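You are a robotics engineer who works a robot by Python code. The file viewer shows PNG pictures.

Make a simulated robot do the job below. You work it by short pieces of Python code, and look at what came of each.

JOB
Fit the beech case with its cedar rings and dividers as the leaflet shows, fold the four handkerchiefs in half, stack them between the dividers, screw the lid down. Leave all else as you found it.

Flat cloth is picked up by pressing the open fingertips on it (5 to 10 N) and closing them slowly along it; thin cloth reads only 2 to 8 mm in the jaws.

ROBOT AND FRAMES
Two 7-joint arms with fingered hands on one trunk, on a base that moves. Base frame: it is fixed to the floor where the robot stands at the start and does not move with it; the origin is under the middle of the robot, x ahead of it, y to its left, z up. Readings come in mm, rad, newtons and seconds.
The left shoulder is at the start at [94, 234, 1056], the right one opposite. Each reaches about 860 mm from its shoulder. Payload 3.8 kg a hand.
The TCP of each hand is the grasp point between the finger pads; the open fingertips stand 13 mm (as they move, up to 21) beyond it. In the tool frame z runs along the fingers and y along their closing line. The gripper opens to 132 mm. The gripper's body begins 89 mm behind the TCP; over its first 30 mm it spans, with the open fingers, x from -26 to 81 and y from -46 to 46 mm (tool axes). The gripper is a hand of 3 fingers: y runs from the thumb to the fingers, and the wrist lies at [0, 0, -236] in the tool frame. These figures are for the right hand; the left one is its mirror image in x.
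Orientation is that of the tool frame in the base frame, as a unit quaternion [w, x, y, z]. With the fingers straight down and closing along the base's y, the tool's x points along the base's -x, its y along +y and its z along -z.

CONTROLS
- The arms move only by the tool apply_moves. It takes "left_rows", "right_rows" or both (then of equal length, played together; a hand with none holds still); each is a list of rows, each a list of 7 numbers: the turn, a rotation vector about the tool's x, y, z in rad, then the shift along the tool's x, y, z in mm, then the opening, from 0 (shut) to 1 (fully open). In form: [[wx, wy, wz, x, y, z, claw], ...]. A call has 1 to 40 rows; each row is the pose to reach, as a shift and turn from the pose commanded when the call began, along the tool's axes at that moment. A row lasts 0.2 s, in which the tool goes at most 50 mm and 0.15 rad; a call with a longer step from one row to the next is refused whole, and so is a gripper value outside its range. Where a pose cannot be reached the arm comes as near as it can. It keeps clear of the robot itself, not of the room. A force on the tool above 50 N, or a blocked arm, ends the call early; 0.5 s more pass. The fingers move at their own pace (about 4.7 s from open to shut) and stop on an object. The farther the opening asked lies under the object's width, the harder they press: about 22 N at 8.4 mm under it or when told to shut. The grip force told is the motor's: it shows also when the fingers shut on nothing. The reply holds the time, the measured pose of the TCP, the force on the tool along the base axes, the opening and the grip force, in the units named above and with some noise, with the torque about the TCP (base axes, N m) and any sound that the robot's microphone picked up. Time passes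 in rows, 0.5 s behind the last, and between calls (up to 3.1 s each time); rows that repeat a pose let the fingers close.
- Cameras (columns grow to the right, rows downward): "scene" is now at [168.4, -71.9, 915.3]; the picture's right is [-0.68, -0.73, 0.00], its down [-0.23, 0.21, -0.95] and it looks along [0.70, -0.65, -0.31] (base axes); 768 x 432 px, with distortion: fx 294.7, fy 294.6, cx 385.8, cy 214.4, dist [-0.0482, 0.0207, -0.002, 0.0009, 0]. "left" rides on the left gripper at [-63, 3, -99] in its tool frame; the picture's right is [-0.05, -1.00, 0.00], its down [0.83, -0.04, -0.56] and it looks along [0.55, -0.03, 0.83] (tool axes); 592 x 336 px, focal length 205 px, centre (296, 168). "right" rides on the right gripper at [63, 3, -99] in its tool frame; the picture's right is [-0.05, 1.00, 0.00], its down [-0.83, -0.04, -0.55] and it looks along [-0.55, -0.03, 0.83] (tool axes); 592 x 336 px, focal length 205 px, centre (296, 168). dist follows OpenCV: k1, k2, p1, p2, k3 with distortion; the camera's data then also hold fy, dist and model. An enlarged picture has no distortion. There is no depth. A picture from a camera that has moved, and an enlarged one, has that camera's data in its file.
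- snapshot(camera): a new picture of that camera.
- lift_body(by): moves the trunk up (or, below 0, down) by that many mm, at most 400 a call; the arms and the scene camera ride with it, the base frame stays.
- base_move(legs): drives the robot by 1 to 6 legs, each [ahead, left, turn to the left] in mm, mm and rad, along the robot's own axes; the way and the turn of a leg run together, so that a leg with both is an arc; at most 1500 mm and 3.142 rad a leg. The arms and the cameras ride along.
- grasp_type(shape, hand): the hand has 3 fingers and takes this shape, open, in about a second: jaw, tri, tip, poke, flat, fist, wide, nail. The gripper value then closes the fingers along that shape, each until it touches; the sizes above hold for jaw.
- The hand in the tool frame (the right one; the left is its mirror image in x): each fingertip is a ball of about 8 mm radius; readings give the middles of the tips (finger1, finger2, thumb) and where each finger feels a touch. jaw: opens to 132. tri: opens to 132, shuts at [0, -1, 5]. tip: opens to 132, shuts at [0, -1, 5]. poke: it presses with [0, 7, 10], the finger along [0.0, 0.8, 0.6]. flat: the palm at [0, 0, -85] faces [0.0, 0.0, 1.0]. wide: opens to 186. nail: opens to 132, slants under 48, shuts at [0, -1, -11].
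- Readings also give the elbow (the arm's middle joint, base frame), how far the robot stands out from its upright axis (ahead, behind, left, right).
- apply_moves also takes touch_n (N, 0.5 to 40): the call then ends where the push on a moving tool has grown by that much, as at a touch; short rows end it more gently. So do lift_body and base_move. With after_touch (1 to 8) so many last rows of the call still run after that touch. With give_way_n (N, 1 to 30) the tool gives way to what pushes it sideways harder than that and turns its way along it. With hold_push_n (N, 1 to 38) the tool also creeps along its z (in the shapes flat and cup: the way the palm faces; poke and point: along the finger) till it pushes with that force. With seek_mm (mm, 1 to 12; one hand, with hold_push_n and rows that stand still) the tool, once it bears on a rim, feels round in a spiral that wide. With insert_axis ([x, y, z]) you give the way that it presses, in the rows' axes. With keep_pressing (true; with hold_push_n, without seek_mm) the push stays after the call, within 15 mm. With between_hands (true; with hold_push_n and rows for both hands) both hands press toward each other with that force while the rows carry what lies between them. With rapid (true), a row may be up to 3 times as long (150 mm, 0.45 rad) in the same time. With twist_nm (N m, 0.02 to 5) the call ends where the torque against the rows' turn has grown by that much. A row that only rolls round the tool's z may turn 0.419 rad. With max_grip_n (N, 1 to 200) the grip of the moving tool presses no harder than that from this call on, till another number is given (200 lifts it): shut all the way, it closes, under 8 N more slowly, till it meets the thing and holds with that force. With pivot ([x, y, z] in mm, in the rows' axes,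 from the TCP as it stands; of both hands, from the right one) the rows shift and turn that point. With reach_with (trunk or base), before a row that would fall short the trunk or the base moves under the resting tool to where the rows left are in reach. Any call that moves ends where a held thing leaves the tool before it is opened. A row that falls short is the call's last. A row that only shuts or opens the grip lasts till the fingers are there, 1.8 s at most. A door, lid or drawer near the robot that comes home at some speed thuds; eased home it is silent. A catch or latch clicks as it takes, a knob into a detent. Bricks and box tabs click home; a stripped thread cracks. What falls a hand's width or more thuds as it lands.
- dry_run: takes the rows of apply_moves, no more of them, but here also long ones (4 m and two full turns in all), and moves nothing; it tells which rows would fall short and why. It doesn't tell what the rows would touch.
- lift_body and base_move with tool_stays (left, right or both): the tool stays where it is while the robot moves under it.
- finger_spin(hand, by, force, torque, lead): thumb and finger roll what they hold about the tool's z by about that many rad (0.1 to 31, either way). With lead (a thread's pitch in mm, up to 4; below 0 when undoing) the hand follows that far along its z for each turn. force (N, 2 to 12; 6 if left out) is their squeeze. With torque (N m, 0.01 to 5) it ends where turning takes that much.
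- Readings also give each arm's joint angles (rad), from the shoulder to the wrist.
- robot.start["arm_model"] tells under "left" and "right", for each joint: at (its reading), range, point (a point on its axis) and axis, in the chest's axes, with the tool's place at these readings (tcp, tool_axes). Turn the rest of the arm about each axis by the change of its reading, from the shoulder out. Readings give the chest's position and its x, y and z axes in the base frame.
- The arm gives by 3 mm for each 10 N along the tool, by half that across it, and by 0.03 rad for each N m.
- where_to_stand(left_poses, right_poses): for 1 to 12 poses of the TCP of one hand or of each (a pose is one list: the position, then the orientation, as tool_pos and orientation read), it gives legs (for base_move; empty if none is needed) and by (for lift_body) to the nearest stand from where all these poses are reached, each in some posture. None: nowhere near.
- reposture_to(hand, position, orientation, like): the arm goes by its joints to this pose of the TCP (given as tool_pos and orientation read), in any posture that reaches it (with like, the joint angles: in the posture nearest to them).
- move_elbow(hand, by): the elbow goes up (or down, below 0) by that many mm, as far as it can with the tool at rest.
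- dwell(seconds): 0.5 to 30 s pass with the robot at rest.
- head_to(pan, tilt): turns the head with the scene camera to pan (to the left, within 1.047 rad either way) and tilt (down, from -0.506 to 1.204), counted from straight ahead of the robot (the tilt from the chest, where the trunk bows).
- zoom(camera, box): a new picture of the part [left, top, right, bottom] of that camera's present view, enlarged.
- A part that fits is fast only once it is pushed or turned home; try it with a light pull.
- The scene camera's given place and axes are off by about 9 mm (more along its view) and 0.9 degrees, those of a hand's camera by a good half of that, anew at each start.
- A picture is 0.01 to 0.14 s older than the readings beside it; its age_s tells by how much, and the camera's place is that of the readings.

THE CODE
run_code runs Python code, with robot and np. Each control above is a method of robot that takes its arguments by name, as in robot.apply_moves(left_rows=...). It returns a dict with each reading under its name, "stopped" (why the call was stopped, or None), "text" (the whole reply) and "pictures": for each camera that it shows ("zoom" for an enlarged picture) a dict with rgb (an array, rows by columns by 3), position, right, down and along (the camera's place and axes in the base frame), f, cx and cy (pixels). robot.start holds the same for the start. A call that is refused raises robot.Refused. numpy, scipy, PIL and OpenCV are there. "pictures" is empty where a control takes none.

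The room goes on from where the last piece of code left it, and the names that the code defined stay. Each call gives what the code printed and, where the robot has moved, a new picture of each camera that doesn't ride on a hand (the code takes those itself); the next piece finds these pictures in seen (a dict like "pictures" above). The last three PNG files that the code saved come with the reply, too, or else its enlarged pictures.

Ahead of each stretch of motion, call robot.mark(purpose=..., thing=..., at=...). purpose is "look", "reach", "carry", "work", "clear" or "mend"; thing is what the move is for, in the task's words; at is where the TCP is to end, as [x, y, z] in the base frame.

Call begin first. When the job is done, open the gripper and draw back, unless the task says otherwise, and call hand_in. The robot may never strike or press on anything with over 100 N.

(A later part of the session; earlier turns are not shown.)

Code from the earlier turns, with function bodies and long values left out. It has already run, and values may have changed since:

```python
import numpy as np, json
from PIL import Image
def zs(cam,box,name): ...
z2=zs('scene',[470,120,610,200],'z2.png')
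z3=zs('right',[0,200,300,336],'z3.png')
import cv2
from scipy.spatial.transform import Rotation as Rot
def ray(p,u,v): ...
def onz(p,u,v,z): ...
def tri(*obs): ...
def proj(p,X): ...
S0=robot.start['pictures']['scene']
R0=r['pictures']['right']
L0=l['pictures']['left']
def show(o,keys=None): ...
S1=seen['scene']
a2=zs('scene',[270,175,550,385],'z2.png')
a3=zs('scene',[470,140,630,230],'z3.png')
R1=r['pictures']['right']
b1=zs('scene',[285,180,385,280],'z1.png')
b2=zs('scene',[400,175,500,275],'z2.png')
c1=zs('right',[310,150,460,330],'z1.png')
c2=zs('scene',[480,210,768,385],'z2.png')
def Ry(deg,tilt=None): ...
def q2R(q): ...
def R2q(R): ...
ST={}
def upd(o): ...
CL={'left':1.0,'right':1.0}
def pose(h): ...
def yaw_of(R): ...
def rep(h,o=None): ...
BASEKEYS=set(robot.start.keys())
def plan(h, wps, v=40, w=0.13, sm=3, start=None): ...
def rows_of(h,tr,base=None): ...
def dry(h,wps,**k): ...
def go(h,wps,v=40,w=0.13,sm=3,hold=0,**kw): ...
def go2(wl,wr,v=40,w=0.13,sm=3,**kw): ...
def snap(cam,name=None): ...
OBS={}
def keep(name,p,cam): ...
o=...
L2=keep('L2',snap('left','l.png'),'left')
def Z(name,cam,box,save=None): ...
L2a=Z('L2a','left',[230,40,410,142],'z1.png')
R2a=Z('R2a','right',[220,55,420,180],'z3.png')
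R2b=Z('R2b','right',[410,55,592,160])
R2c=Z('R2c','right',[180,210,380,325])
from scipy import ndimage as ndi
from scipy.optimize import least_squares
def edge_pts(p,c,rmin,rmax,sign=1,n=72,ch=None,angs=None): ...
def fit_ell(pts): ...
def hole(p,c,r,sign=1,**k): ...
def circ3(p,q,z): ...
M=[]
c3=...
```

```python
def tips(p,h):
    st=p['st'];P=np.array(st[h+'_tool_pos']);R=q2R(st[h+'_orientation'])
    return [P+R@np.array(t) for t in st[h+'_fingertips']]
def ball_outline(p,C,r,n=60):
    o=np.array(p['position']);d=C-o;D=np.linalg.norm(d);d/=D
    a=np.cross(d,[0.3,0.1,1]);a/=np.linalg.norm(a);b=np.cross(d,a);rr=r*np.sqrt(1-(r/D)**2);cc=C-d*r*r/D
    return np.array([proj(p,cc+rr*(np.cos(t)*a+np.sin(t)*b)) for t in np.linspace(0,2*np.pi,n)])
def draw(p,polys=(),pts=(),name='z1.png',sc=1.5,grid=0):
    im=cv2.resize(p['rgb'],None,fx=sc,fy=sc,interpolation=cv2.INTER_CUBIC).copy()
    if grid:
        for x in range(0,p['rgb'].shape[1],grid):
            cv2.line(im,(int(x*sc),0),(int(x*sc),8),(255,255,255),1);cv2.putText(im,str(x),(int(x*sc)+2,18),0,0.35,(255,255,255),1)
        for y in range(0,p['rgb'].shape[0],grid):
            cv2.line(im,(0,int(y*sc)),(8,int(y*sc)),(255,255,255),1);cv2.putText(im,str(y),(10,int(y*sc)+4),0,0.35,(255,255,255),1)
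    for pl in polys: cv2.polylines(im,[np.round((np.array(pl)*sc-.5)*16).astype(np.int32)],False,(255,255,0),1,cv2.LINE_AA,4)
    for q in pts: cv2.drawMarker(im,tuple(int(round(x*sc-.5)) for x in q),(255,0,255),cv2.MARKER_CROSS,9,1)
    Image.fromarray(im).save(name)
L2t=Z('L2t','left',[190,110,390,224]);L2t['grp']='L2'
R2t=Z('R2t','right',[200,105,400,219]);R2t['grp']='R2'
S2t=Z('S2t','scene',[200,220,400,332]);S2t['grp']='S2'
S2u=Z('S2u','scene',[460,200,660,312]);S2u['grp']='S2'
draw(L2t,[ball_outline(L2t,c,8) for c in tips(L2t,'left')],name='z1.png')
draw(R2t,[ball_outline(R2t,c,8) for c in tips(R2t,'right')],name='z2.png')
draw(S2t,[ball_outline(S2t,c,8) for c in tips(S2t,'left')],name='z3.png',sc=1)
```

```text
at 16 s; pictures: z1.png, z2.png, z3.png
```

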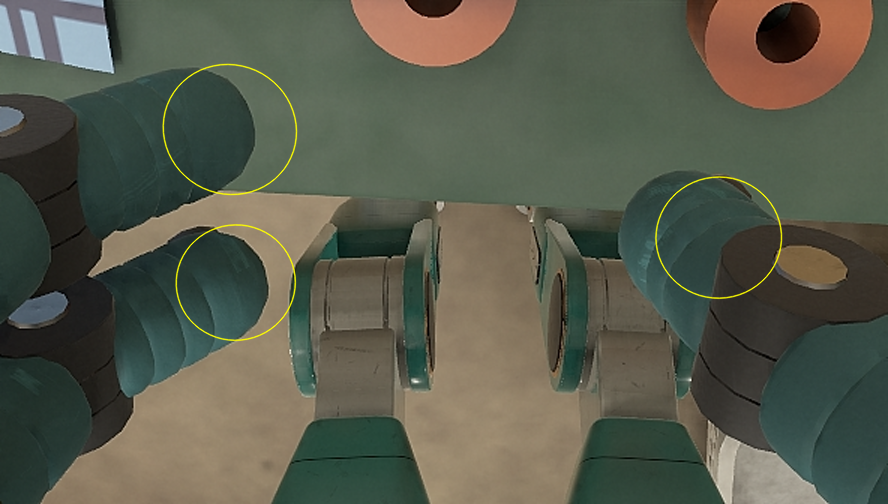

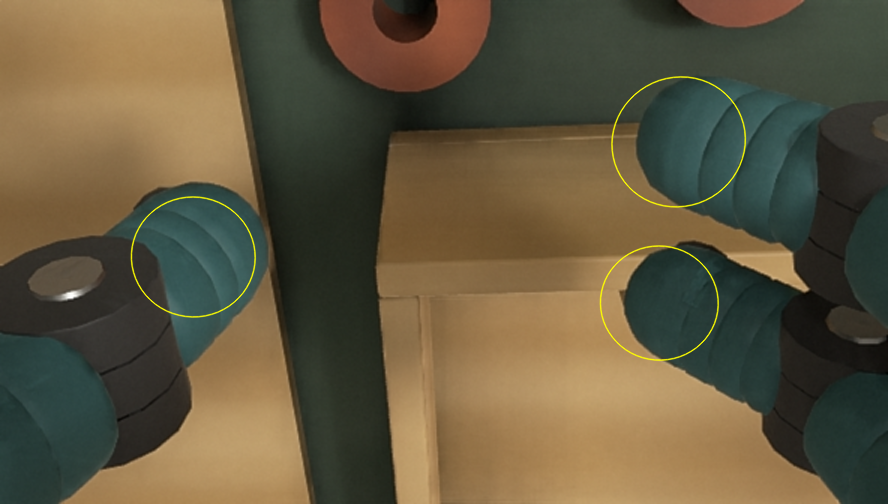

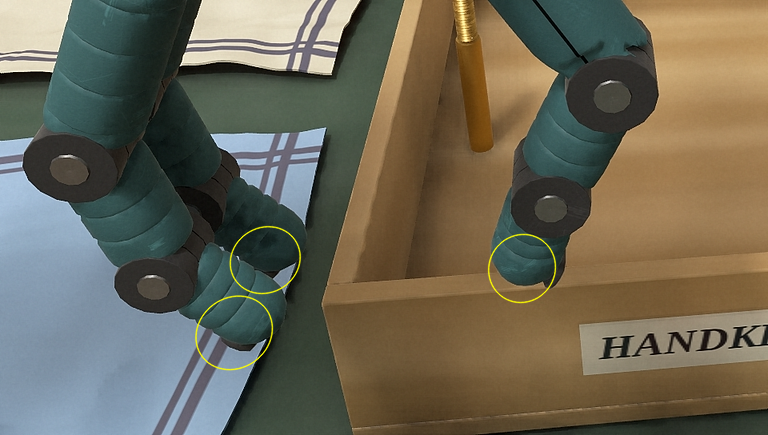

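```python
AM=robot.start['arm_model']
def fk(h,q,st):
    m=AM[h];Rm=np.eye(3);t=np.zeros(3);pts=[];axs=[]
    for i in range(7):
        a=np.array(m['axis'][i]);a=a/np.linalg.norm(a);c=np.array(m['point'][i])
        pts.append(Rm@c+t);axs.append(Rm@a)
        Ri=Rot.from_rotvec(a*(q[i]-m['at'][i])).as_matrix()
        t=t+Rm@(c-Ri@c);Rm=Rm@Ri
    C=np.array(st['chest axes']).T;c0=np.array(st['chest position'])
    return C@(Rm@np.array(m['tcp'])+t)+c0, C@Rm@np.array(m['tool_axes']).T, np.array([C@x+c0 for x in pts]), np.array([C@x for x in axs])
for h in('left','right'): print(fk(h,ST[h+'_joint angles'],ST)[0],ST[h+'_tool_pos'])
def armerr(h,st,dq):
    _,_,pts,axs=fk(h,st[h+'_joint angles'],st)
    w=(axs*dq[:,None]).sum(0); v=-(np.cross(axs,pts)*dq[:,None]).sum(0)
    return w,v   # X_true = X + w x X + v
GST={'S0':robot.start,'R0':robot.start,'L0':robot.start,'S1':o,'L2':dict(ST),'R2':dict(ST),'S2':dict(ST)}
R0['cam']='right';R0['grp']='R0';R0['st']=robot.start;OBS['R0']=R0
L0['cam']='left';L0['grp']='L0';L0['st']=robot.start;OBS['L0']=L0
st1=dict(ST);st1.update({'right_joint angles':[-0.723,1.312,1.056,1.881,-1.574,1.831,1.497],'right_tool_pos':[234.9,-1342.3,1004.8],'right_orientation':[-0.003,-0.001,1.0,0.001],
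 'left_joint angles':[1.789,0.456,-1.211,1.681,-1.445,1.641,0.04],'left_tool_pos':[418.9,-803.5,1027.0],'left_orientation':[0.001,-0.004,1.0,0.003],
 'left_fingertips':[[-11.8,73.9,4.7],[11.5,73.7,5.4],[-0.2,-74.8,4.0]],'right_fingertips':[[12.3,73.7,5.1],[-12.3,74.1,4.4],[-0.1,-74.5,3.9]],
 'chest position':[35.1,-740.7,1181.8],'chest axes':[[0.9912,0.0,-0.1327],[0.0,1.0,0.0],[0.1327,0.0,0.9912]]})
GST['S1']=st1;GST['R1']=st1
R1['cam']='right';R1['grp']='R1';R1['st']=st1;OBS['R1']=R1
c3['cam']='scene';c3['grp']='S1';OBS['c3']=c3
def cap(p,c,r,a0,a1,n=14,w=0.22):
    # silhouette points of a fingertip cap (angles in degrees, picture axes)
    im=ndi.gaussian_filter(p['rgb'].astype(float),(0.8,0.8,0));pts=[]
    for a in np.radians(np.linspace(a0,a1,n)):
        rr=np.arange(r*(1-w),r*(1+w),0.25);xs=c[0]+rr*np.cos(a);ys=c[1]+rr*np.sin(a)
        v=np.array([ndi.map_coordinates(im[...,k],[ys,xs],order=1,mode='nearest') for k in range(3)])
        d=np.gradient(v[0])+0.3*np.abs(np.gradient(v[1]));i=np.argmax(d);pts.append((xs[i]+.5,ys[i]+.5))
    return np.array(pts)
B=[]  # (picture, hand, tip index, points)
for nm,h,i,c,r_,a0,a1 in [('L2t','left',0,(127,89),43,-75,55),('L2t','left',1,(140,190),39,-50,60),('L2t','left',2,(455,156),42,150,275),
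    ('R2t','right',0,(469,96),43,115,260),('R2t','right',1,(455,202),39,115,250),('R2t','right',2,(136,164),42,-100,35),
    ('L0','left',0,(149,138),17,-170,20),('L0','left',2,(419,167),16,170,330),('R0','right',0,(444,135),17,160,320),('R0','right',1,(431,171),15,170,280),('R0','right',2,(170,166),16,-130,10)]:
    B.append((nm,h,i,cap(OBS[nm],c,r_,a0,a1)))
draw(L2t,pts=np.vstack([b[3] for b in B if b[0]=='L2t']),name='z1.png')
draw(R2t,pts=np.vstack([b[3] for b in B if b[0]=='R2t']),name='z2.png')
draw(R0,pts=np.vstack([b[3] for b in B if b[0]=='R0']),name='z3.png',sc=2)
```

```text
[ 468.3 -706.7  875.2] [468.2, -707.1, 875.2]
[ 455.1 -940.2  875.1] [455.2, -940.1, 874.8]
Traceback (most recent call last):
  File "code14", line 26, in <module>
    c3['cam']='scene';c3['grp']='S1';OBS['c3']=c3
    ~~^^^^^^^
IndexError: only integers, slices (`:`), ellipsis (`...`), numpy.newaxis (`None`) and integer or boolean arrays are valid indices
at 16 s; pictures: none, as the robot has not moved
```

```python
def cap(p,c,r,a0,a1,n=14,w=0.22):
    im=ndi.gaussian_filter(p['rgb'].astype(float),(0.8,0.8,0));pts=[]
    for a in np.radians(np.linspace(a0,a1,n)):
        rr=np.arange(r*(1-w),r*(1+w),0.25);xs=c[0]+rr*np.cos(a);ys=c[1]+rr*np.sin(a)
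        v=np.array([ndi.map_coordinates(im[...,k],[ys,xs],order=1,mode='nearest') for k in range(3)])
        d=np.gradient(v[0])+0.3*np.abs(np.gradient(v[1]));i=np.argmax(d);pts.append((xs[i]+.5,ys[i]+.5))
    return np.array(pts)
B=[]  # (picture, hand, tip index, points)
for nm,h,i,c,r_,a0,a1 in [('L2t','left',0,(127,89),43,-75,55),('L2t','left',1,(140,190),39,-50,60),('L2t','left',2,(455,156),42,150,275),
    ('R2t','right',0,(469,96),43,115,260),('R2t','right',1,(455,202),39,115,250),('R2t','right',2,(136,164),42,-100,35),
    ('L0','left',0,(149,138),17,-170,20),('L0','left',2,(419,167),16,170,330),('R0','right',0,(444,135),17,160,320),('R0','right',1,(431,171),15,170,280),('R0','right',2,(170,166),16,-130,10)]:
    B.append((nm,h,i,cap(OBS[nm],c,r_,a0,a1)))
draw(L2t,pts=np.vstack([b[3] for b in B if b[0]=='L2t']),name='z1.png')
draw(R2t,pts=np.vstack([b[3] for b in B if b[0]=='R2t']),name='z2.png')
draw(R0,pts=np.vstack([b[3] for b in B if b[0]=='R0']),name='z3.png',sc=2)
```

```text
at 16 s; pictures: z1.png, z2.png, z3.png
```

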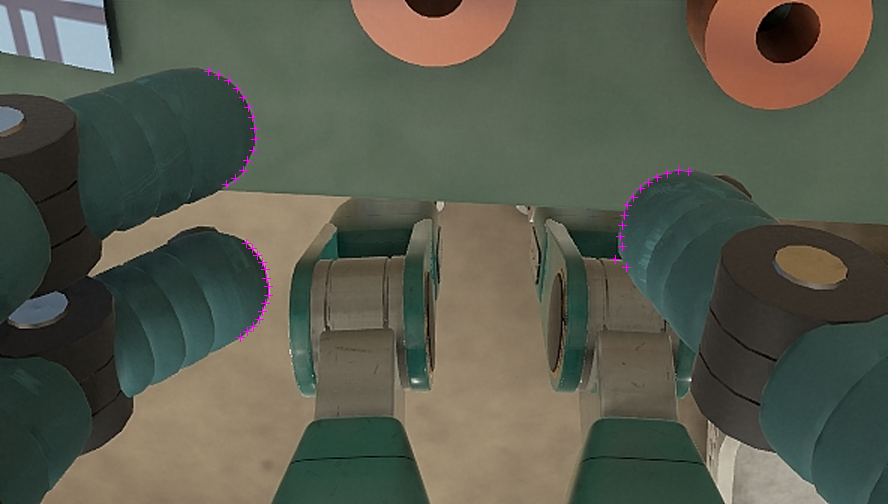

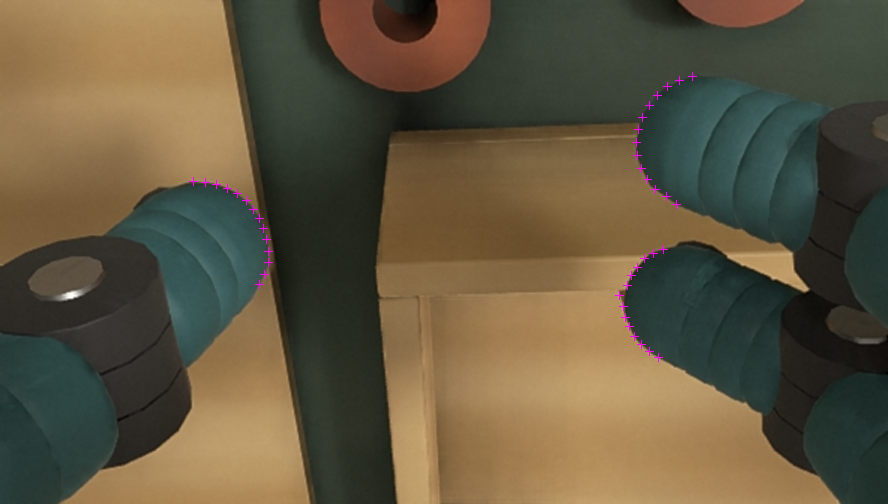

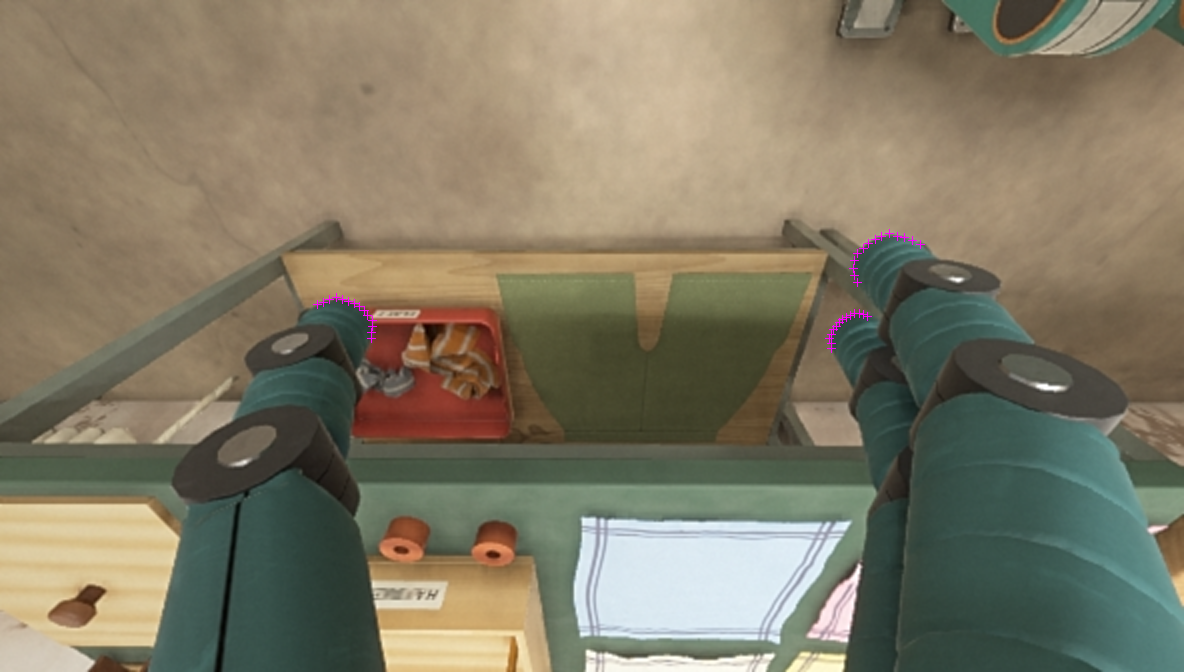

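```python
M=[m+(0.7,) for m in M if len(m)==4]
for pt,nm,c,r_ in [('r1','R2b',(485,136),25),('r2','R2b',(209,127),24),('r1','z3',(487,220),8),('r2','z3',(396,216),8)]:
    cc,ab,q=hole(OBS[nm],c,r_);print(pt,nm,cc,ab);M.append((pt,nm,cc[0]+.5,cc[1]+.5,0.8))
M+=[('r1','z2',159,308,1.5),('r2','z2',261,287,1.5),('r3','z2',368,265,1.5),('r4','z2',405,246,1.5),
 ('FL','a2',123,253,1.5),('FL','L2a',45,106,2),('FR','z2',353,153,2),('FR','a2',613,217,1.5),('FR','R2a',201,296,2),
 ('BR','b2',391,43,2),('BR','R2c',348,295,2),('BL','b1',282,48,2),
 ('pR','z2',90,98,2),('pR','b2',435,149,2),('pR','R2c',409,198,2),('pL','b1',315,159,2),
 ('pRb','b2',411,323,2),('pRb','R2c',397,45,3),('pLb','b1',338,339,2),
 ('n1','a3',114,345,1.5),('n2','a3',297,339,1.5),('n1','R2c',208,177,1.2),('n2','R2c',72,176,1.2),('n1','c1',349,219,1.5),('n2','c1',296,217,1.5),
 ('lFL','c2',287,403,2),('lFL','z2',535,274,2),('lFL','L2b',392,322,2),('lFL','R2',240,48.5,1),('lBL','R2c',279,110,2),
 ('hR','c2',497,144,1.2),('hR','c1',232,125,1.2),('hR','R2',72,185,0.8),('hR','z2',442,200,2),('hL','c2',170,171,1.2)]
EQZ=[['r1','r2','r3','r4'],['FL','FR','BR','BL'],['pR','pL'],['pRb','pLb'],['n1','n2'],['lFL','lBL','hR','hL']]
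X0=dict(r1=[470,-707,791],r2=[460,-783,791],r3=[449,-871,791],r4=[457,-940,791],FL=[505,-680,835],FR=[490,-946,835],BR=[764,-962,835],BL=[784,-692,835],pR=[628,-927,857],pL=[640,-716,857],pRb=[628,-927,780],pLb=[640,-716,780],n1=[732,-1044,786],n2=[724,-1122,786],lFL=[407,-979,780],lBL=[687,-990,780],hR=[532,-1221,780],hL=[542,-1014,780])
VERT=[('pR','pRb'),('pL','pLb')]
EXTRA=[]
CAL=dict(scene=np.zeros(6),left=np.zeros(6),right=np.zeros(6),qleft=np.zeros(7),qright=np.zeros(7),rad=np.array([8.,8.5]))
JC={}
def jac(h,st):
    key=(h,tuple(st[h+'_joint angles']),tuple(st['chest position']))
    if key not in JC:
        _,_,pts,axs=fk(h,st[h+'_joint angles'],st);JC[key]=(axs,-np.cross(axs,pts))
    return JC[key]
def campose(p,cal,true=True,gn=None):
    Rc=np.array([p['right'],p['down'],p['along']],float).T;o=np.array(p['position'],float);m=cal[p['cam']]
    o=o+Rc@m[3:];Rc=Rc@Rot.from_rotvec(m[:3]).as_matrix()
    if true and p['cam']!='scene':
        h=p['cam'];A,V=jac(h,p.get('st') or GST[p['grp']]);w=cal['q'+h]@A;v=cal['q'+h]@V
        o=o+np.cross(w,o)+v;Rc=Rot.from_rotvec(w).as_matrix()@Rc
    if gn is not None: o=o+gn[3:];Rc=Rot.from_rotvec(gn[:3]).as_matrix()@Rc
    return o,Rc
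def cor(p,true=True):
    o,Rc=campose(p,CAL,true,GN.get(p.get('grp')) if true else None);q=dict(p);q.update(position=o,right=Rc[:,0],down=Rc[:,1],along=Rc[:,2]);return q
def nxy(p,u,v):
    if p.get('dist') is not None:
        K=np.array([[p['f'],0,p['cx']],[0,p.get('fy',p['f']),p['cy']],[0,0,1]])
        return cv2.undistortPoints(np.array([[[u,v]]],float),K,np.array(p['dist']))[0,0]
    return np.array([(u-p['cx'])/p['f'],(v-p['cy'])/p['f']])
GN={}
def BA(verbose=True):
    names=sorted({m[0] for m in M});grps=sorted({OBS[m[1]]['grp'] for m in M})
    keys=['scene','left','right','qleft','qright','rad']
    x0=np.concatenate([CAL[k] for k in keys]+[GN.get(g,np.zeros(6)) for g in grps]+[X0[n] for n in names]).astype(float)
    NX=[nxy(OBS[m[1]],m[2],m[3]) for m in M]
    BX=[np.array([[*nxy(OBS[b[0]],u,v),1] for u,v in b[3]]) for b in B]
    def un(x):
        i=0;cal={}
        for k in keys: n=len(CAL[k]);cal[k]=x[i:i+n];i+=n
        gn={g:x[i+6*j:i+6*j+6] for j,g in enumerate(grps)};i+=6*len(grps)
        return cal,gn,{n:x[i+3*j:i+3*j+3] for j,n in enumerate(names)}
    def res(x,det=False):
        cal,gn,X=un(x);r=[];cp={};dd=[]
        for m,nx in zip(M,NX):
            p=OBS[m[1]];g=p['grp']
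            if g not in cp: cp[g]=campose(p,cal,True,gn[g])
            o,Rc=cp[g];d=Rc.T@(X[m[0]]-o);e=(d[:2]/d[2]-nx);r+=list(e*p['f']/m[4]);dd.append((m[0],m[1],np.round(e*d[2],1)))
        for b,bx in zip(B,BX):
            p=OBS[b[0]];o,Rc=campose(p,cal,False);Cc=Rc.T@(tips(p,b[1])[b[2]]-o)
            d=bx/np.linalg.norm(bx,axis=1)[:,None];e=np.linalg.norm(np.cross(d,Cc),axis=1)-cal['rad'][int(b[2]==2)];r+=list(e/1.2);dd.append((b[0],b[2],np.round(e[[0,len(e)//2,-1]],1)))
        for gq in EQZ:
            z=[X[n][2] for n in gq if n in X];r+=[(a-np.mean(z))/0.15 for a in z]
        for a,b in VERT: r+=list((X[a]-X[b])[:2]/0.2)
        for f in EXTRA: r+=list(np.atleast_1d(f(X,cal)))
        r+=list(cal['scene']/np.array([.01,.01,.01,5,5,7]))
        for h in('left','right'): r+=list(cal[h]/np.array([.006,.006,.006,3,3,4]))+list(cal['q'+h]/0.003)
        r+=list((cal['rad']-8)/0.7)
        for g in grps: r+=list(gn[g]/np.array([.0015,.0015,.0015,.6,.6,.6]))
        return dd if det else np.array(r)
    s=least_squares(res,x0,loss='soft_l1',f_scale=2,x_scale='jac')
    cal,gn,X=un(s.x);CAL.update(cal);GN.update(gn);X0.update(X)
    sd=np.sqrt(np.diag(np.linalg.pinv(s.jac.T@s.jac)));sc,_,sX=un(sd)
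    print('cost',round(s.cost,1),len(s.fun))
    for k in('scene','left','right'):print(k,np.round(np.degrees(cal[k][:3]),2).tolist(),cal[k][3:],'sd',np.round(np.degrees(sc[k][:3]),2).tolist(),sc[k][3:])
    for k in('qleft','qright'):print(k,np.round(np.degrees(cal[k]),2).tolist())
    print('rad',cal['rad'])
    if verbose:
        for n in names: print(n,X[n],sX[n])
        print([d for d in res(s.x,True) if np.abs(d[2]).max()>0.8])
    return X
def told(h,Xw,st=None):
    A,V=jac(h,st or ST);w=CAL['q'+h]@A;v=CAL['q'+h]@V;Xw=np.array(Xw,float);return Xw-np.cross(w,Xw)-v
X=BA()
print('told L r1',told('left',X['r1']),'told R r4',told('right',X['r4']))
```

```text
r1 R2b [485.1 135.8] (34.93893814086914, 69.8673095703125)
r2 R2b [209.  126.8] (39.23212432861328, 62.92786407470703)
r1 z3 [486.  219.6] (8.201912879943848, 15.200937271118164)
r2 z3 [395.5 215.5] (7.8443427085876465, 16.27888298034668)
cost 28.4 344
scene [-0.92, 0.05, 0.21] [ 1.7  2.  -0.7] sd [0.18, 0.15, 0.14] [1.4 1.7 1.4]
left [-0.06, -0.06, 0.04] [ 3.8 -0.9  3.7] sd [0.31, 0.24, 0.17] [0.6 0.7 0.6]
right [-0.0, -0.3, -0.04] [-0.8 -0.3  6.7] sd [0.2, 0.19, 0.16] [0.5 0.5 0.6]
qleft [0.02, -0.24, 0.15, 0.07, 0.06, -0.15, 0.01]
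qright [0.1, -0.09, 0.01, -0.04, -0.22, 0.11, 0.08]
rad [7.8 9.1]
BL [ 786.1 -692.9  821.7] [3.8 1.7 1.6]
BR [ 772.  -969.3  821.7] [3.2 1.5 1.6]
FL [ 505.1 -679.8  821.7] [1.1 1.2 1.6]
FR [ 491.4 -955.8  821.7] [1.3 1.1 1.6]
hL [  544.1 -1022.4   765.9] [1.9 1.4 1.5]
hR [  534.3 -1238.7   765.9] [1.8 1.6 1.5]
lBL [ 682.9 -999.9  765.9] [2.8 1.6 1.5]
lFL [ 405.1 -986.8  765.9] [1.4 1.1 1.5]
n1 [  733.2 -1049.5   773.4] [2.5 1.5 2. ]
n2 [  725.6 -1129.8   773.4] [2.5 1.8 2. ]
pL [ 643.6 -715.9  843.8] [2.1 1.3 1.7]
pLb [ 643.6 -715.9  767.5] [2.1 1.3 2. ]
pR [ 632.6 -933.1  843.8] [1.7 1.1 1.7]
pRb [ 632.6 -933.1  767.5] [1.7 1.1 2. ]
r1 [ 468.7 -707.1  777.9] [1.2 1.  1.4]
r2 [ 459.2 -784.7  777.9] [1.2 0.9 1.4]
r3 [ 447.7 -876.4  777.9] [1.2 0.9 1.4]
r4 [ 455.9 -947.9  777.9] [1.3 0.9 1.4]
[('n1', 'c1', array([ 1. , -0.7])), ('L2t', 1, array([0.7, 0.9, 0.5])), ('L2t', 2, array([0.3, 0.9, 0.2])), ('R0', 2, array([-0.1, -0.5, -1. ]))]
told L r1 [ 470.  -703.2  777.2] told R r4 [ 454.4 -947.7  777.3]
at 16 s; pictures: none, as the robot has not moved
```

```python
def intool(p,h,u,v,axis,val,true=False):
    q=cor(p,true);o,d=ray(q,u,v);st=p.get('st') or GST[p['grp']];P=np.array(st[h+'_tool_pos']);R=q2R(st[h+'_orientation'])
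    if p['cam']=='scene': o=told(h,o,st)
    o=R.T@(o-P);d=R.T@d;return o+d*(val-o[axis])/d[axis]
for w in (9,11):
    print('L finger',intool(L2,'left',186,137,0,-12-w),intool(L2,'left',112,181,0,-12-w),'thumb',intool(L2,'left',372,170,0,-w),intool(L2,'left',447,220,0,-w))
    print('S finger',intool(S2t,'left',153,287,0,12+w,True),intool(S2t,'left',69,169,0,12+w,True),'thumb',intool(S2t,'left',549,208,0,w,True),intool(S2t,'left',611,96,0,w,True))
print(np.linalg.norm(intool(S2t,'left',115,287,0,22,True)-intool(S2t,'left',153,287,0,22,True)))
for n in('r1','r2','r3','r4'):
    pass
cc,ab,q=fit_ell(edge_pts(L2a,(190,216),63*.85,63*1.15,-1));print(circ3(cor(L2a),q,777.9))
cc,ab,q=hole(L2a,(189,219),24);print(circ3(cor(L2a),q,777.9))
print('ring bottom', [onz(cor(a2),329,410,z) for z in (758,760,762)], 'case bottom',[onz(cor(a2),140,330,z) for z in (758,760,762)])
```

```text
L finger [-21.   44.9 -12.9] [-21.   53.  -44.7] thumb [ -9.  -39.2 -14.7] [ -9.  -56.5 -44.6]
S finger [ 21.   42.8 -11.1] [ 21.   51.  -43.9] thumb [  9.  -41.  -13.9] [  9.  -56.5 -44. ]
L finger [-23.   42.6 -16.9] [-23.   50.4 -47.2] thumb [-11.  -37.7 -17.7] [-11.  -54.3 -46.5]
S finger [ 23.   41.8 -13. ] [ 23.   49.8 -45.4] thumb [ 11.  -41.1 -15.6] [ 11.  -56.5 -45.4]
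7.507605228723788
(array([ 468.6, -707.1]), np.float64(18.12211103659626))
(array([ 468.6, -707.1]), np.float64(6.934844174356634))
ring bottom [array([ 441.8, -782.2,  758. ]), array([ 440.6, -782.1,  760. ]), array([ 439.4, -781.9,  762. ])] case bottom [array([ 507. , -678.8,  758. ]), array([ 505.4, -679.3,  760. ]), array([ 503.7, -679.9,  762. ])]
at 16 s; pictures: none, as the robot has not moved
```

```python
tl=told('left',X['r1']);tr_=told('right',X['r4'])
pl=np.array([tl[0],tl[1]-0.5,tl[2]-0.5]);pr=np.array([tr_[0],tr_[1]-0.5,tr_[2]-0.5])
robot.mark(purpose='reach',thing='cedar rings',at=pl.tolist())
o=go2([dict(p=pl+[0,0,50],R=Ry(-2),v=25),dict(p=pl,v=15)],[dict(p=pr+[0,0,50],R=Ry(-2),v=25),dict(p=pr,v=15)])
def K(name,cam,box=None,save=None,grp=None):
    p=snap(cam) if box is None else robot.zoom(camera=cam,box=[int(b) for b in box])['pictures']['zoom']
    p=keep(name,p,cam);p['grp']=grp or name[:2 if len(name)<3 or not name[2].isdigit() else 3]
    if save: Image.fromarray(p['rgb']).save(save)
    return p
L3=K('L3','left');R3=K('R3','right')
L3t=K('L3t','left',[190,100,390,214],'l.png');R3t=K('R3t','right',[200,100,400,214],'r.png')
```

```text
left t 18.6 p [ 470.4 -704.2  791.5] yaw -2.2 z [0.007, 0.028, -1.0] open 45.1 grip 0.0 F [-4.2, 3.0, 36.0] T [1.14, 0.1, 0.12] stop None
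right t 18.6 p [ 455.1 -947.9  777.8] yaw -1.8 z [0.002, 0.004, -1.0] open 45.1 grip 0.1 F [-0.4, 0.0, 0.2] T [0.01, -0.07, 0.0] stop None
    {'left_touch': [[-11.2, 31.1, 13.2], [12.9, 31.0, 14.2], None], "left joints allow a turn about the tool's z of": [2.793, -3.84], "right joints allow a turn about the tool's z of": [0.698, -5.76]}
at 19 s; pictures: scene, l.png, r.png
```

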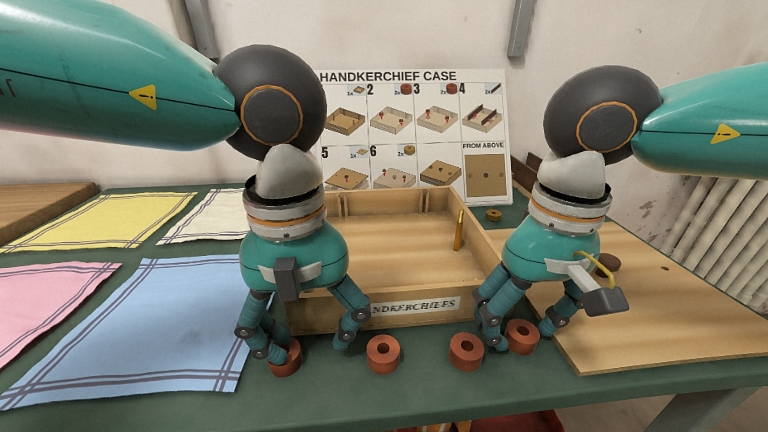

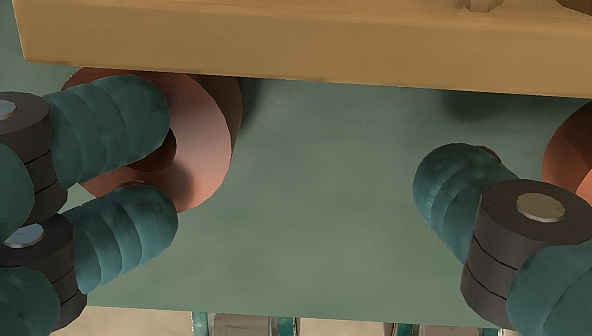

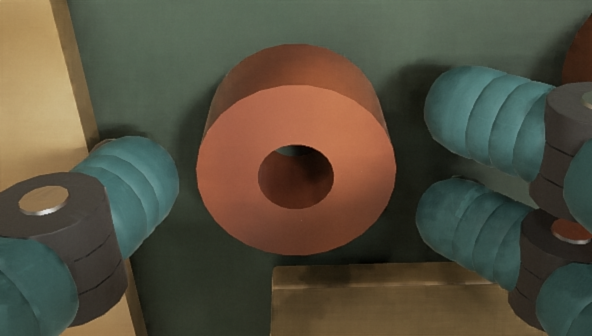

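```python
print(o['text'])
print(np.round(np.array(rows_of('left',plan('left',[dict(p=pl+[0,0,50],R=Ry(-2),v=25),dict(p=pl,v=15)],start=(np.array([468.2,-707.1,875.2]),Ry(-1.8))),base=(np.array([468.2,-707.1,875.2]),Ry(-1.8)))),2))
S3=K('S3','scene');S3a=K('S3a','scene',[220,270,420,400],'z1.png')
```

```text
t: 18.6
left_tool_pos: [470.4, -704.2, 791.5]
left_orientation: [0.003, 0.019, 1.0, 0.014]
left_wrist_force: [-4.2, 3.0, 36.0]
left_wrist_torque: [1.14, 0.1, 0.12]
left_opening: 45.1
left_gripper_force: 0.0
left_shape: jaw
left_fingertips: [[-11.6, 30.2, 4.8], [11.9, 31.7, 5.0], [0.2, -33.0, 3.3]]
left_touch: [[-11.2, 31.1, 13.2], [12.9, 31.0, 14.2], -]
left_joint angles: [1.374, 0.546, -1.463, 1.595, -1.831, 1.339, -0.248]
left_elbow: [381.9, -437.0, 1110.0]
right_tool_pos: [455.1, -947.9, 777.8]
right_orientation: [0.001, 0.016, 1.0, 0.002]
right_wrist_force: [-0.4, 0.0, 0.2]
right_wrist_torque: [0.01, -0.07, 0.0]
right_opening: 45.1
right_gripper_force: 0.1
right_shape: jaw
right_fingertips: [[12.7, 30.7, 4.7], [-12.2, 30.7, 5.2], [-0.3, -32.4, 3.6]]
right_joint angles: [0.859, 0.897, -0.96, 1.838, -2.044, 1.52, 2.613]
right_elbow: [277.0, -1186.0, 1040.9]
left joints allow a turn about the tool's z of: [2.793, -3.84]
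right joints allow a turn about the tool's z of: [0.698, -5.76]
trunk travel left (down, up): [-479.0, 2.0]
robot x, y, heading: [49.7, -738.2, -0.004]
stands out: [510.0, 280.0, 370.0, 520.0]
chest position: [32.0, -740.8, 1182.1]
chest axes: [[0.9917, 0.0, -0.1284], [0.0, 1.0, 0.0], [0.1284, 0.0, 0.9917]]
head pan, tilt: [-0.15, 0.499]
[[ 0.   0.   0.  -0.1  0.3  4.2  0.3]
 [ 0.   0.   0.  -0.5  1.1 15.2  0.3]
 [ 0.   0.   0.  -1.   2.2 31.8  0.3]
 [ 0.   0.   0.  -1.5  3.  49.9  0.3]
 [ 0.   0.   0.  -1.7  3.5 65.4  0.3]
 [ 0.   0.   0.  -1.7  3.5 78.7  0.3]
 [ 0.   0.   0.  -1.7  3.5 89.4  0.3]
 [ 0.   0.   0.  -1.7  3.5 96.   0.3]
 [ 0.   0.   0.  -1.7  3.5 98.5  0.3]]
at 19 s; pictures: z1.png
```

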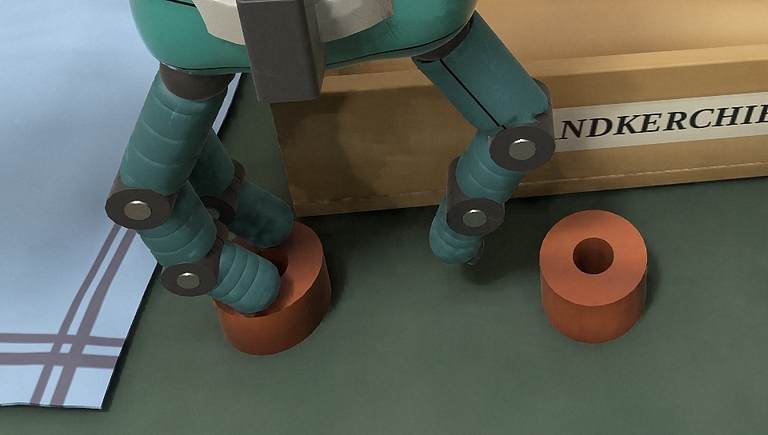

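```python
q=np.array([(205,88),(222,110),(231,140),(228,170),(213,195),(190,210),(85,68),(110,204)],float)
def circ_fixed(p,q,z,r,c0):
    P=np.array([onz(p,u,v,z) for u,v in q])[:,:2]
    s=least_squares(lambda c:np.linalg.norm(P-c,axis=1)-r,c0,loss='soft_l1',f_scale=.3);return s.x,np.round(s.fun,1)
c,e=circ_fixed(cor(L3t,False),q,777.2,18.1,[470,-678]);print(c,e)
CMD={'left':(pl,Ry(-2)),'right':(pr,Ry(-2))}
def go(h,wps,v=40,w=0.13,sm=3,hold=0,base=None,**kw):
    tr=plan(h,wps,v,w,sm,start=base); tr+= [tr[-1]]*hold
    assert len(tr)<=40,len(tr)
    o=upd(robot.apply_moves(**{h+'_rows':rows_of(h,tr,base)},**kw)); CL[h]=tr[-1][2]; CMD[h]=tr[-1][:2]; rep(h,o); return o
BASEKEYS|={"left joints allow a turn about the tool's z of","right joints allow a turn about the tool's z of"}
robot.mark(purpose='mend',thing='cedar ring',at=[c[0],c[1],806])
o=go('left',[dict(p=pl+[0,0,32],v=16),dict(p=[c[0],c[1]-0.5,806],v=16)],sm=1,base=CMD['left'])
L4=K('L4','left');L4t=K('L4t','left',[190,70,390,184],'l.png')
```

```text
[ 472.7 -673. ] [ 0.2  0.2 -0.1 -0.2  0.   0.2  0.1  0.2]
left t 20.8 p [ 473.3 -672.9  805.7] yaw -2.3 z [0.004, -0.004, -1.0] open 45.1 grip 0.1 F [0.0, -0.2, 0.0] T [0.02, 0.0, 0.0] stop None
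at 21 s; pictures: scene, l.png
```

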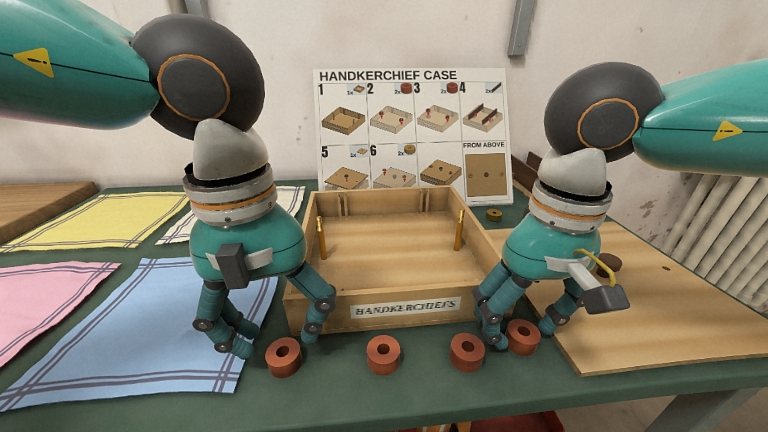

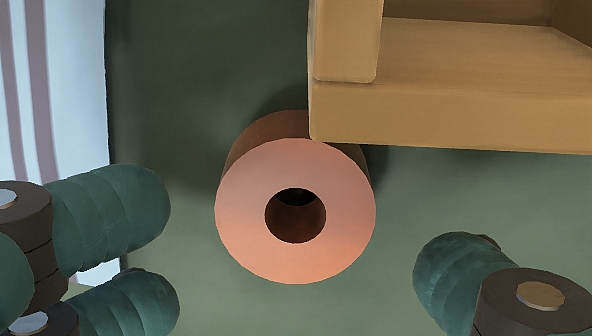

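```python
cc,ab,q=hole(L4t,(295,215),29);c1_,r_=circ3(cor(L4t,False),q,777.2);print(c1_,r_)
M.append(('r1b','L4t',cc[0]+.5,cc[1]+.5,1.));X0['r1b']=[471,-677,778];EQZ[0].append('r1b')
M.append(('FL','L4t',309,140,2.))
cc,ab,q=hole(R3t,(296,177),35);c4_,r_=circ3(cor(R3t,False),q,777.3);print(c4_,r_,pose('right')[0])
M.append(('r4','R3t',cc[0]+.5,cc[1]+.5,1.));M.append(('FR','R3t',272,313,3.))
robot.mark(purpose='reach',thing='cedar rings',at=[c1_[0],c1_[1]-0.5,777.3])
o=go('left',[dict(p=[c1_[0],c1_[1]-0.5,777.3],R=Ry(-2),v=10)],sm=1,touch_n=6)
if o['stopped'] is None:
    o=upd(robot.apply_moves(left_rows=[[0,0,0,0,0,0,22/132]]*2,right_rows=[[0,0,0,0,0,0,22/132]]*2,max_grip_n=15));CL['left']=CL['right']=22/132
    rep('left');rep('right',o)
L5t=K('L5t','left',[190,100,390,214],'l.png');R5t=K('R5t','right',[200,100,400,214],'r.png')
```

```text
[ 472.6 -673. ] 6.98473050871892
[ 453.5 -948.1] 6.890008447878926 [ 457.2 -947.8  778.9]
left t 22.5 p [ 472.1 -673.5  777.1] yaw -1.8 z [0.002, -0.004, -1.0] open 45.1 grip 0.1 F [0.0, -0.1, 0.2] T [0.01, 0.0, 0.0] stop None
left t 24.8 p [ 471.8 -673.7  777.3] yaw -1.8 z [0.002, -0.004, -1.0] open 29.0 grip 15.2 F [0.0, 0.0, 0.0] T [-0.01, 0.0, 0.0] stop None
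right t 24.8 p [ 455.1 -947.6  777.6] yaw -1.8 z [0.004, 0.006, -1.0] open 29.4 grip 10.2 F [0.7, 0.8, 1.9] T [0.05, -0.03, -0.02] stop None
    {'left_mean force': [-0.06, -0.2, 0.41], 'left_touch': [[-9.3, 16.8, 5.4], [7.8, 15.4, 4.9], [1.9, -16.4, 2.8]], 'right_mean force': [0.05, -0.01, 0.22], 'right_touch': [[10.4, 17.8, 5.5], [-7.0, 15.5, 3.6], [2.2, -16.4, 3.3]]}
at 25 s; pictures: scene, l.png, r.png
```

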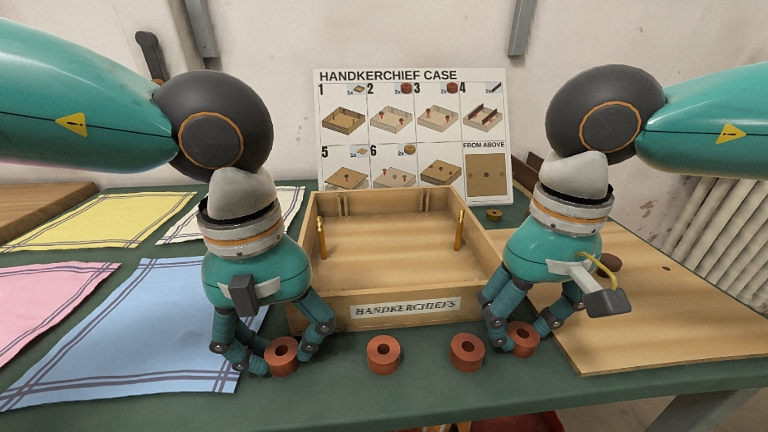

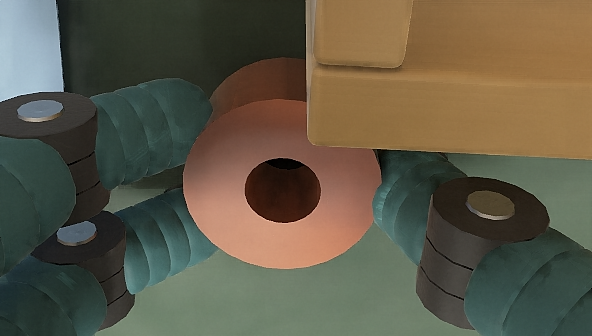

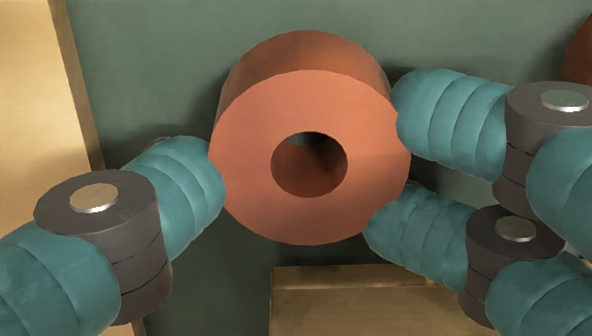

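```python
def go2(wl,wr,v=40,w=0.13,sm=3,bl=None,br=None,**kw):
    tl=plan('left',wl,v,w,sm,start=bl);tr=plan('right',wr,v,w,sm,start=br);n=max(len(tl),len(tr));assert n<=40,n
    tl+=[tl[-1]]*(n-len(tl));tr+=[tr[-1]]*(n-len(tr))
    o=upd(robot.apply_moves(left_rows=rows_of('left',tl,bl),right_rows=rows_of('right',tr,br),**kw));CL['left']=tl[-1][2];CL['right']=tr[-1][2]
    CMD['left']=tl[-1][:2];CMD['right']=tr[-1][:2];rep('left');rep('right',o);return o
pL=told('left',X['pL']);pR=told('right',X['pR']);print(pL,pR)
robot.mark(purpose='carry',thing='cedar rings onto the posts',at=[pL[0],pL[1],915])
a=pose('left')[0];b=pose('right')[0]
o=go2([dict(p=a+[-2,0,85],v=28),dict(p=[pL[0],pL[1],915],R=Ry(96))],[dict(p=b+[-2,0,85],v=28),dict(p=[pR[0],pR[1],915],R=Ry(78),w=0.107)])
L6=K('L6','left',None,'l.png');R6=K('R6','right',None,'r.png')
show(o,['joint a','elbow'])
```

```text
[ 644.6 -711.9  842.8] [ 631.7 -933.2  842.7]
left t 29.1 p [ 644.8 -712.8  913.9] yaw 95.9 z [-0.004, 0.004, -1.0] open 29.0 grip 15.2 F [-0.1, 0.0, -0.1] T [-0.02, -0.01, 0.0] stop None
right t 29.1 p [ 631.3 -933.4  913.9] yaw 77.8 z [-0.003, -0.003, -1.0] open 29.4 grip 10.5 F [-0.3, 0.2, 0.0] T [-0.03, -0.04, 0.01] stop None
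    {'left_touch': [[-8.1, 16.5, 5.4], [7.4, 16.3, 5.2], [1.0, -15.6, 2.5]], 'right_touch': [[9.7, 18.2, 4.9], [-7.0, 14.2, 4.1], [2.1, -16.4, 3.6]]}
left_joint angles [1.634, 0.267, -1.274, 0.632, -1.62, 1.511, 0.785]
left_elbow [397.0, -550.0, 1170.9]
right_joint angles [1.377, 0.695, -1.012, 1.105, -1.798, 1.628, 0.857]
right_elbow [377.1, -1087.8, 1141.1]
at 29 s; pictures: scene, l.png, r.png
```

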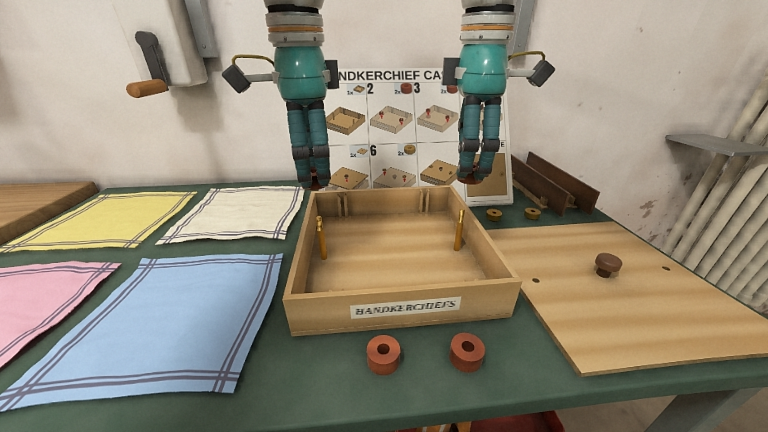

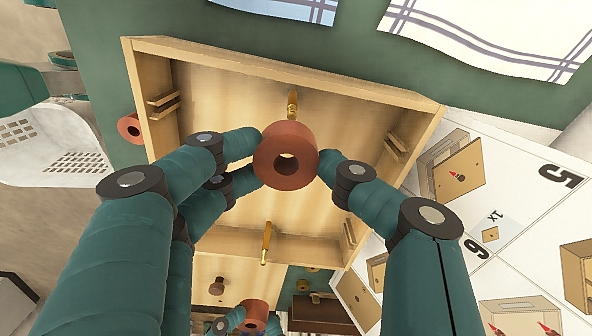

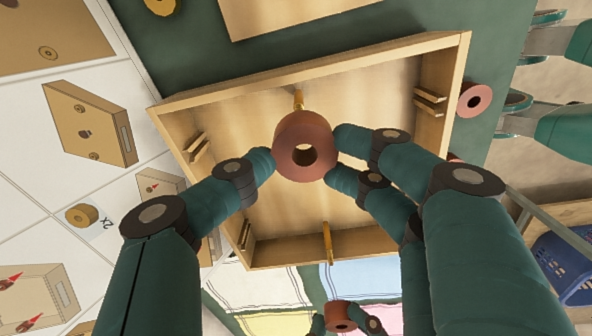

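```python
L6a=K('L6a','left',[200,80,380,195]);R6a=K('R6a','right',[210,75,390,190])
L6b=K('L6b','left',[244,80,344,137]);R6b=K('R6b','right',[250,75,350,132])
L6c=K('L6c','left',[215,205,375,296]);R6c=K('R6c','right',[225,195,385,286])
def mosaic(ps,name,nx=2):
    ims=[p['rgb'] if isinstance(p,dict) else p for p in ps]
    h=max(i.shape[0] for i in ims);w=max(i.shape[1] for i in ims);ny=(len(ims)+nx-1)//nx
    out=np.zeros((h*ny,w*nx,3),np.uint8)
    for k,i in enumerate(ims): out[(k//nx)*h:(k//nx)*h+i.shape[0],(k%nx)*w:(k%nx)*w+i.shape[1]]=i
    Image.fromarray(out).save(name)
mosaic([L6a,R6a],'z1.png');mosaic([L6b,R6b],'z2.png');mosaic([L6c,R6c],'z3.png')
for p,n in((L6b,'pL'),(R6b,'pR'),(L6c,'pR'),(R6c,'pL')): print(n,proj(cor(p),X[n]),proj(cor(p),X[n+'b']))
```

```text
pL [281.9 224.4] [290.6  84.1]
pR [281.7 264.3] [281.8 125.7]
pR [177.6 218.2] [200.3  63.1]
pL [389.4 264. ] [367.5 107.4]
at 29 s; pictures: z1.png, z2.png, z3.png
```

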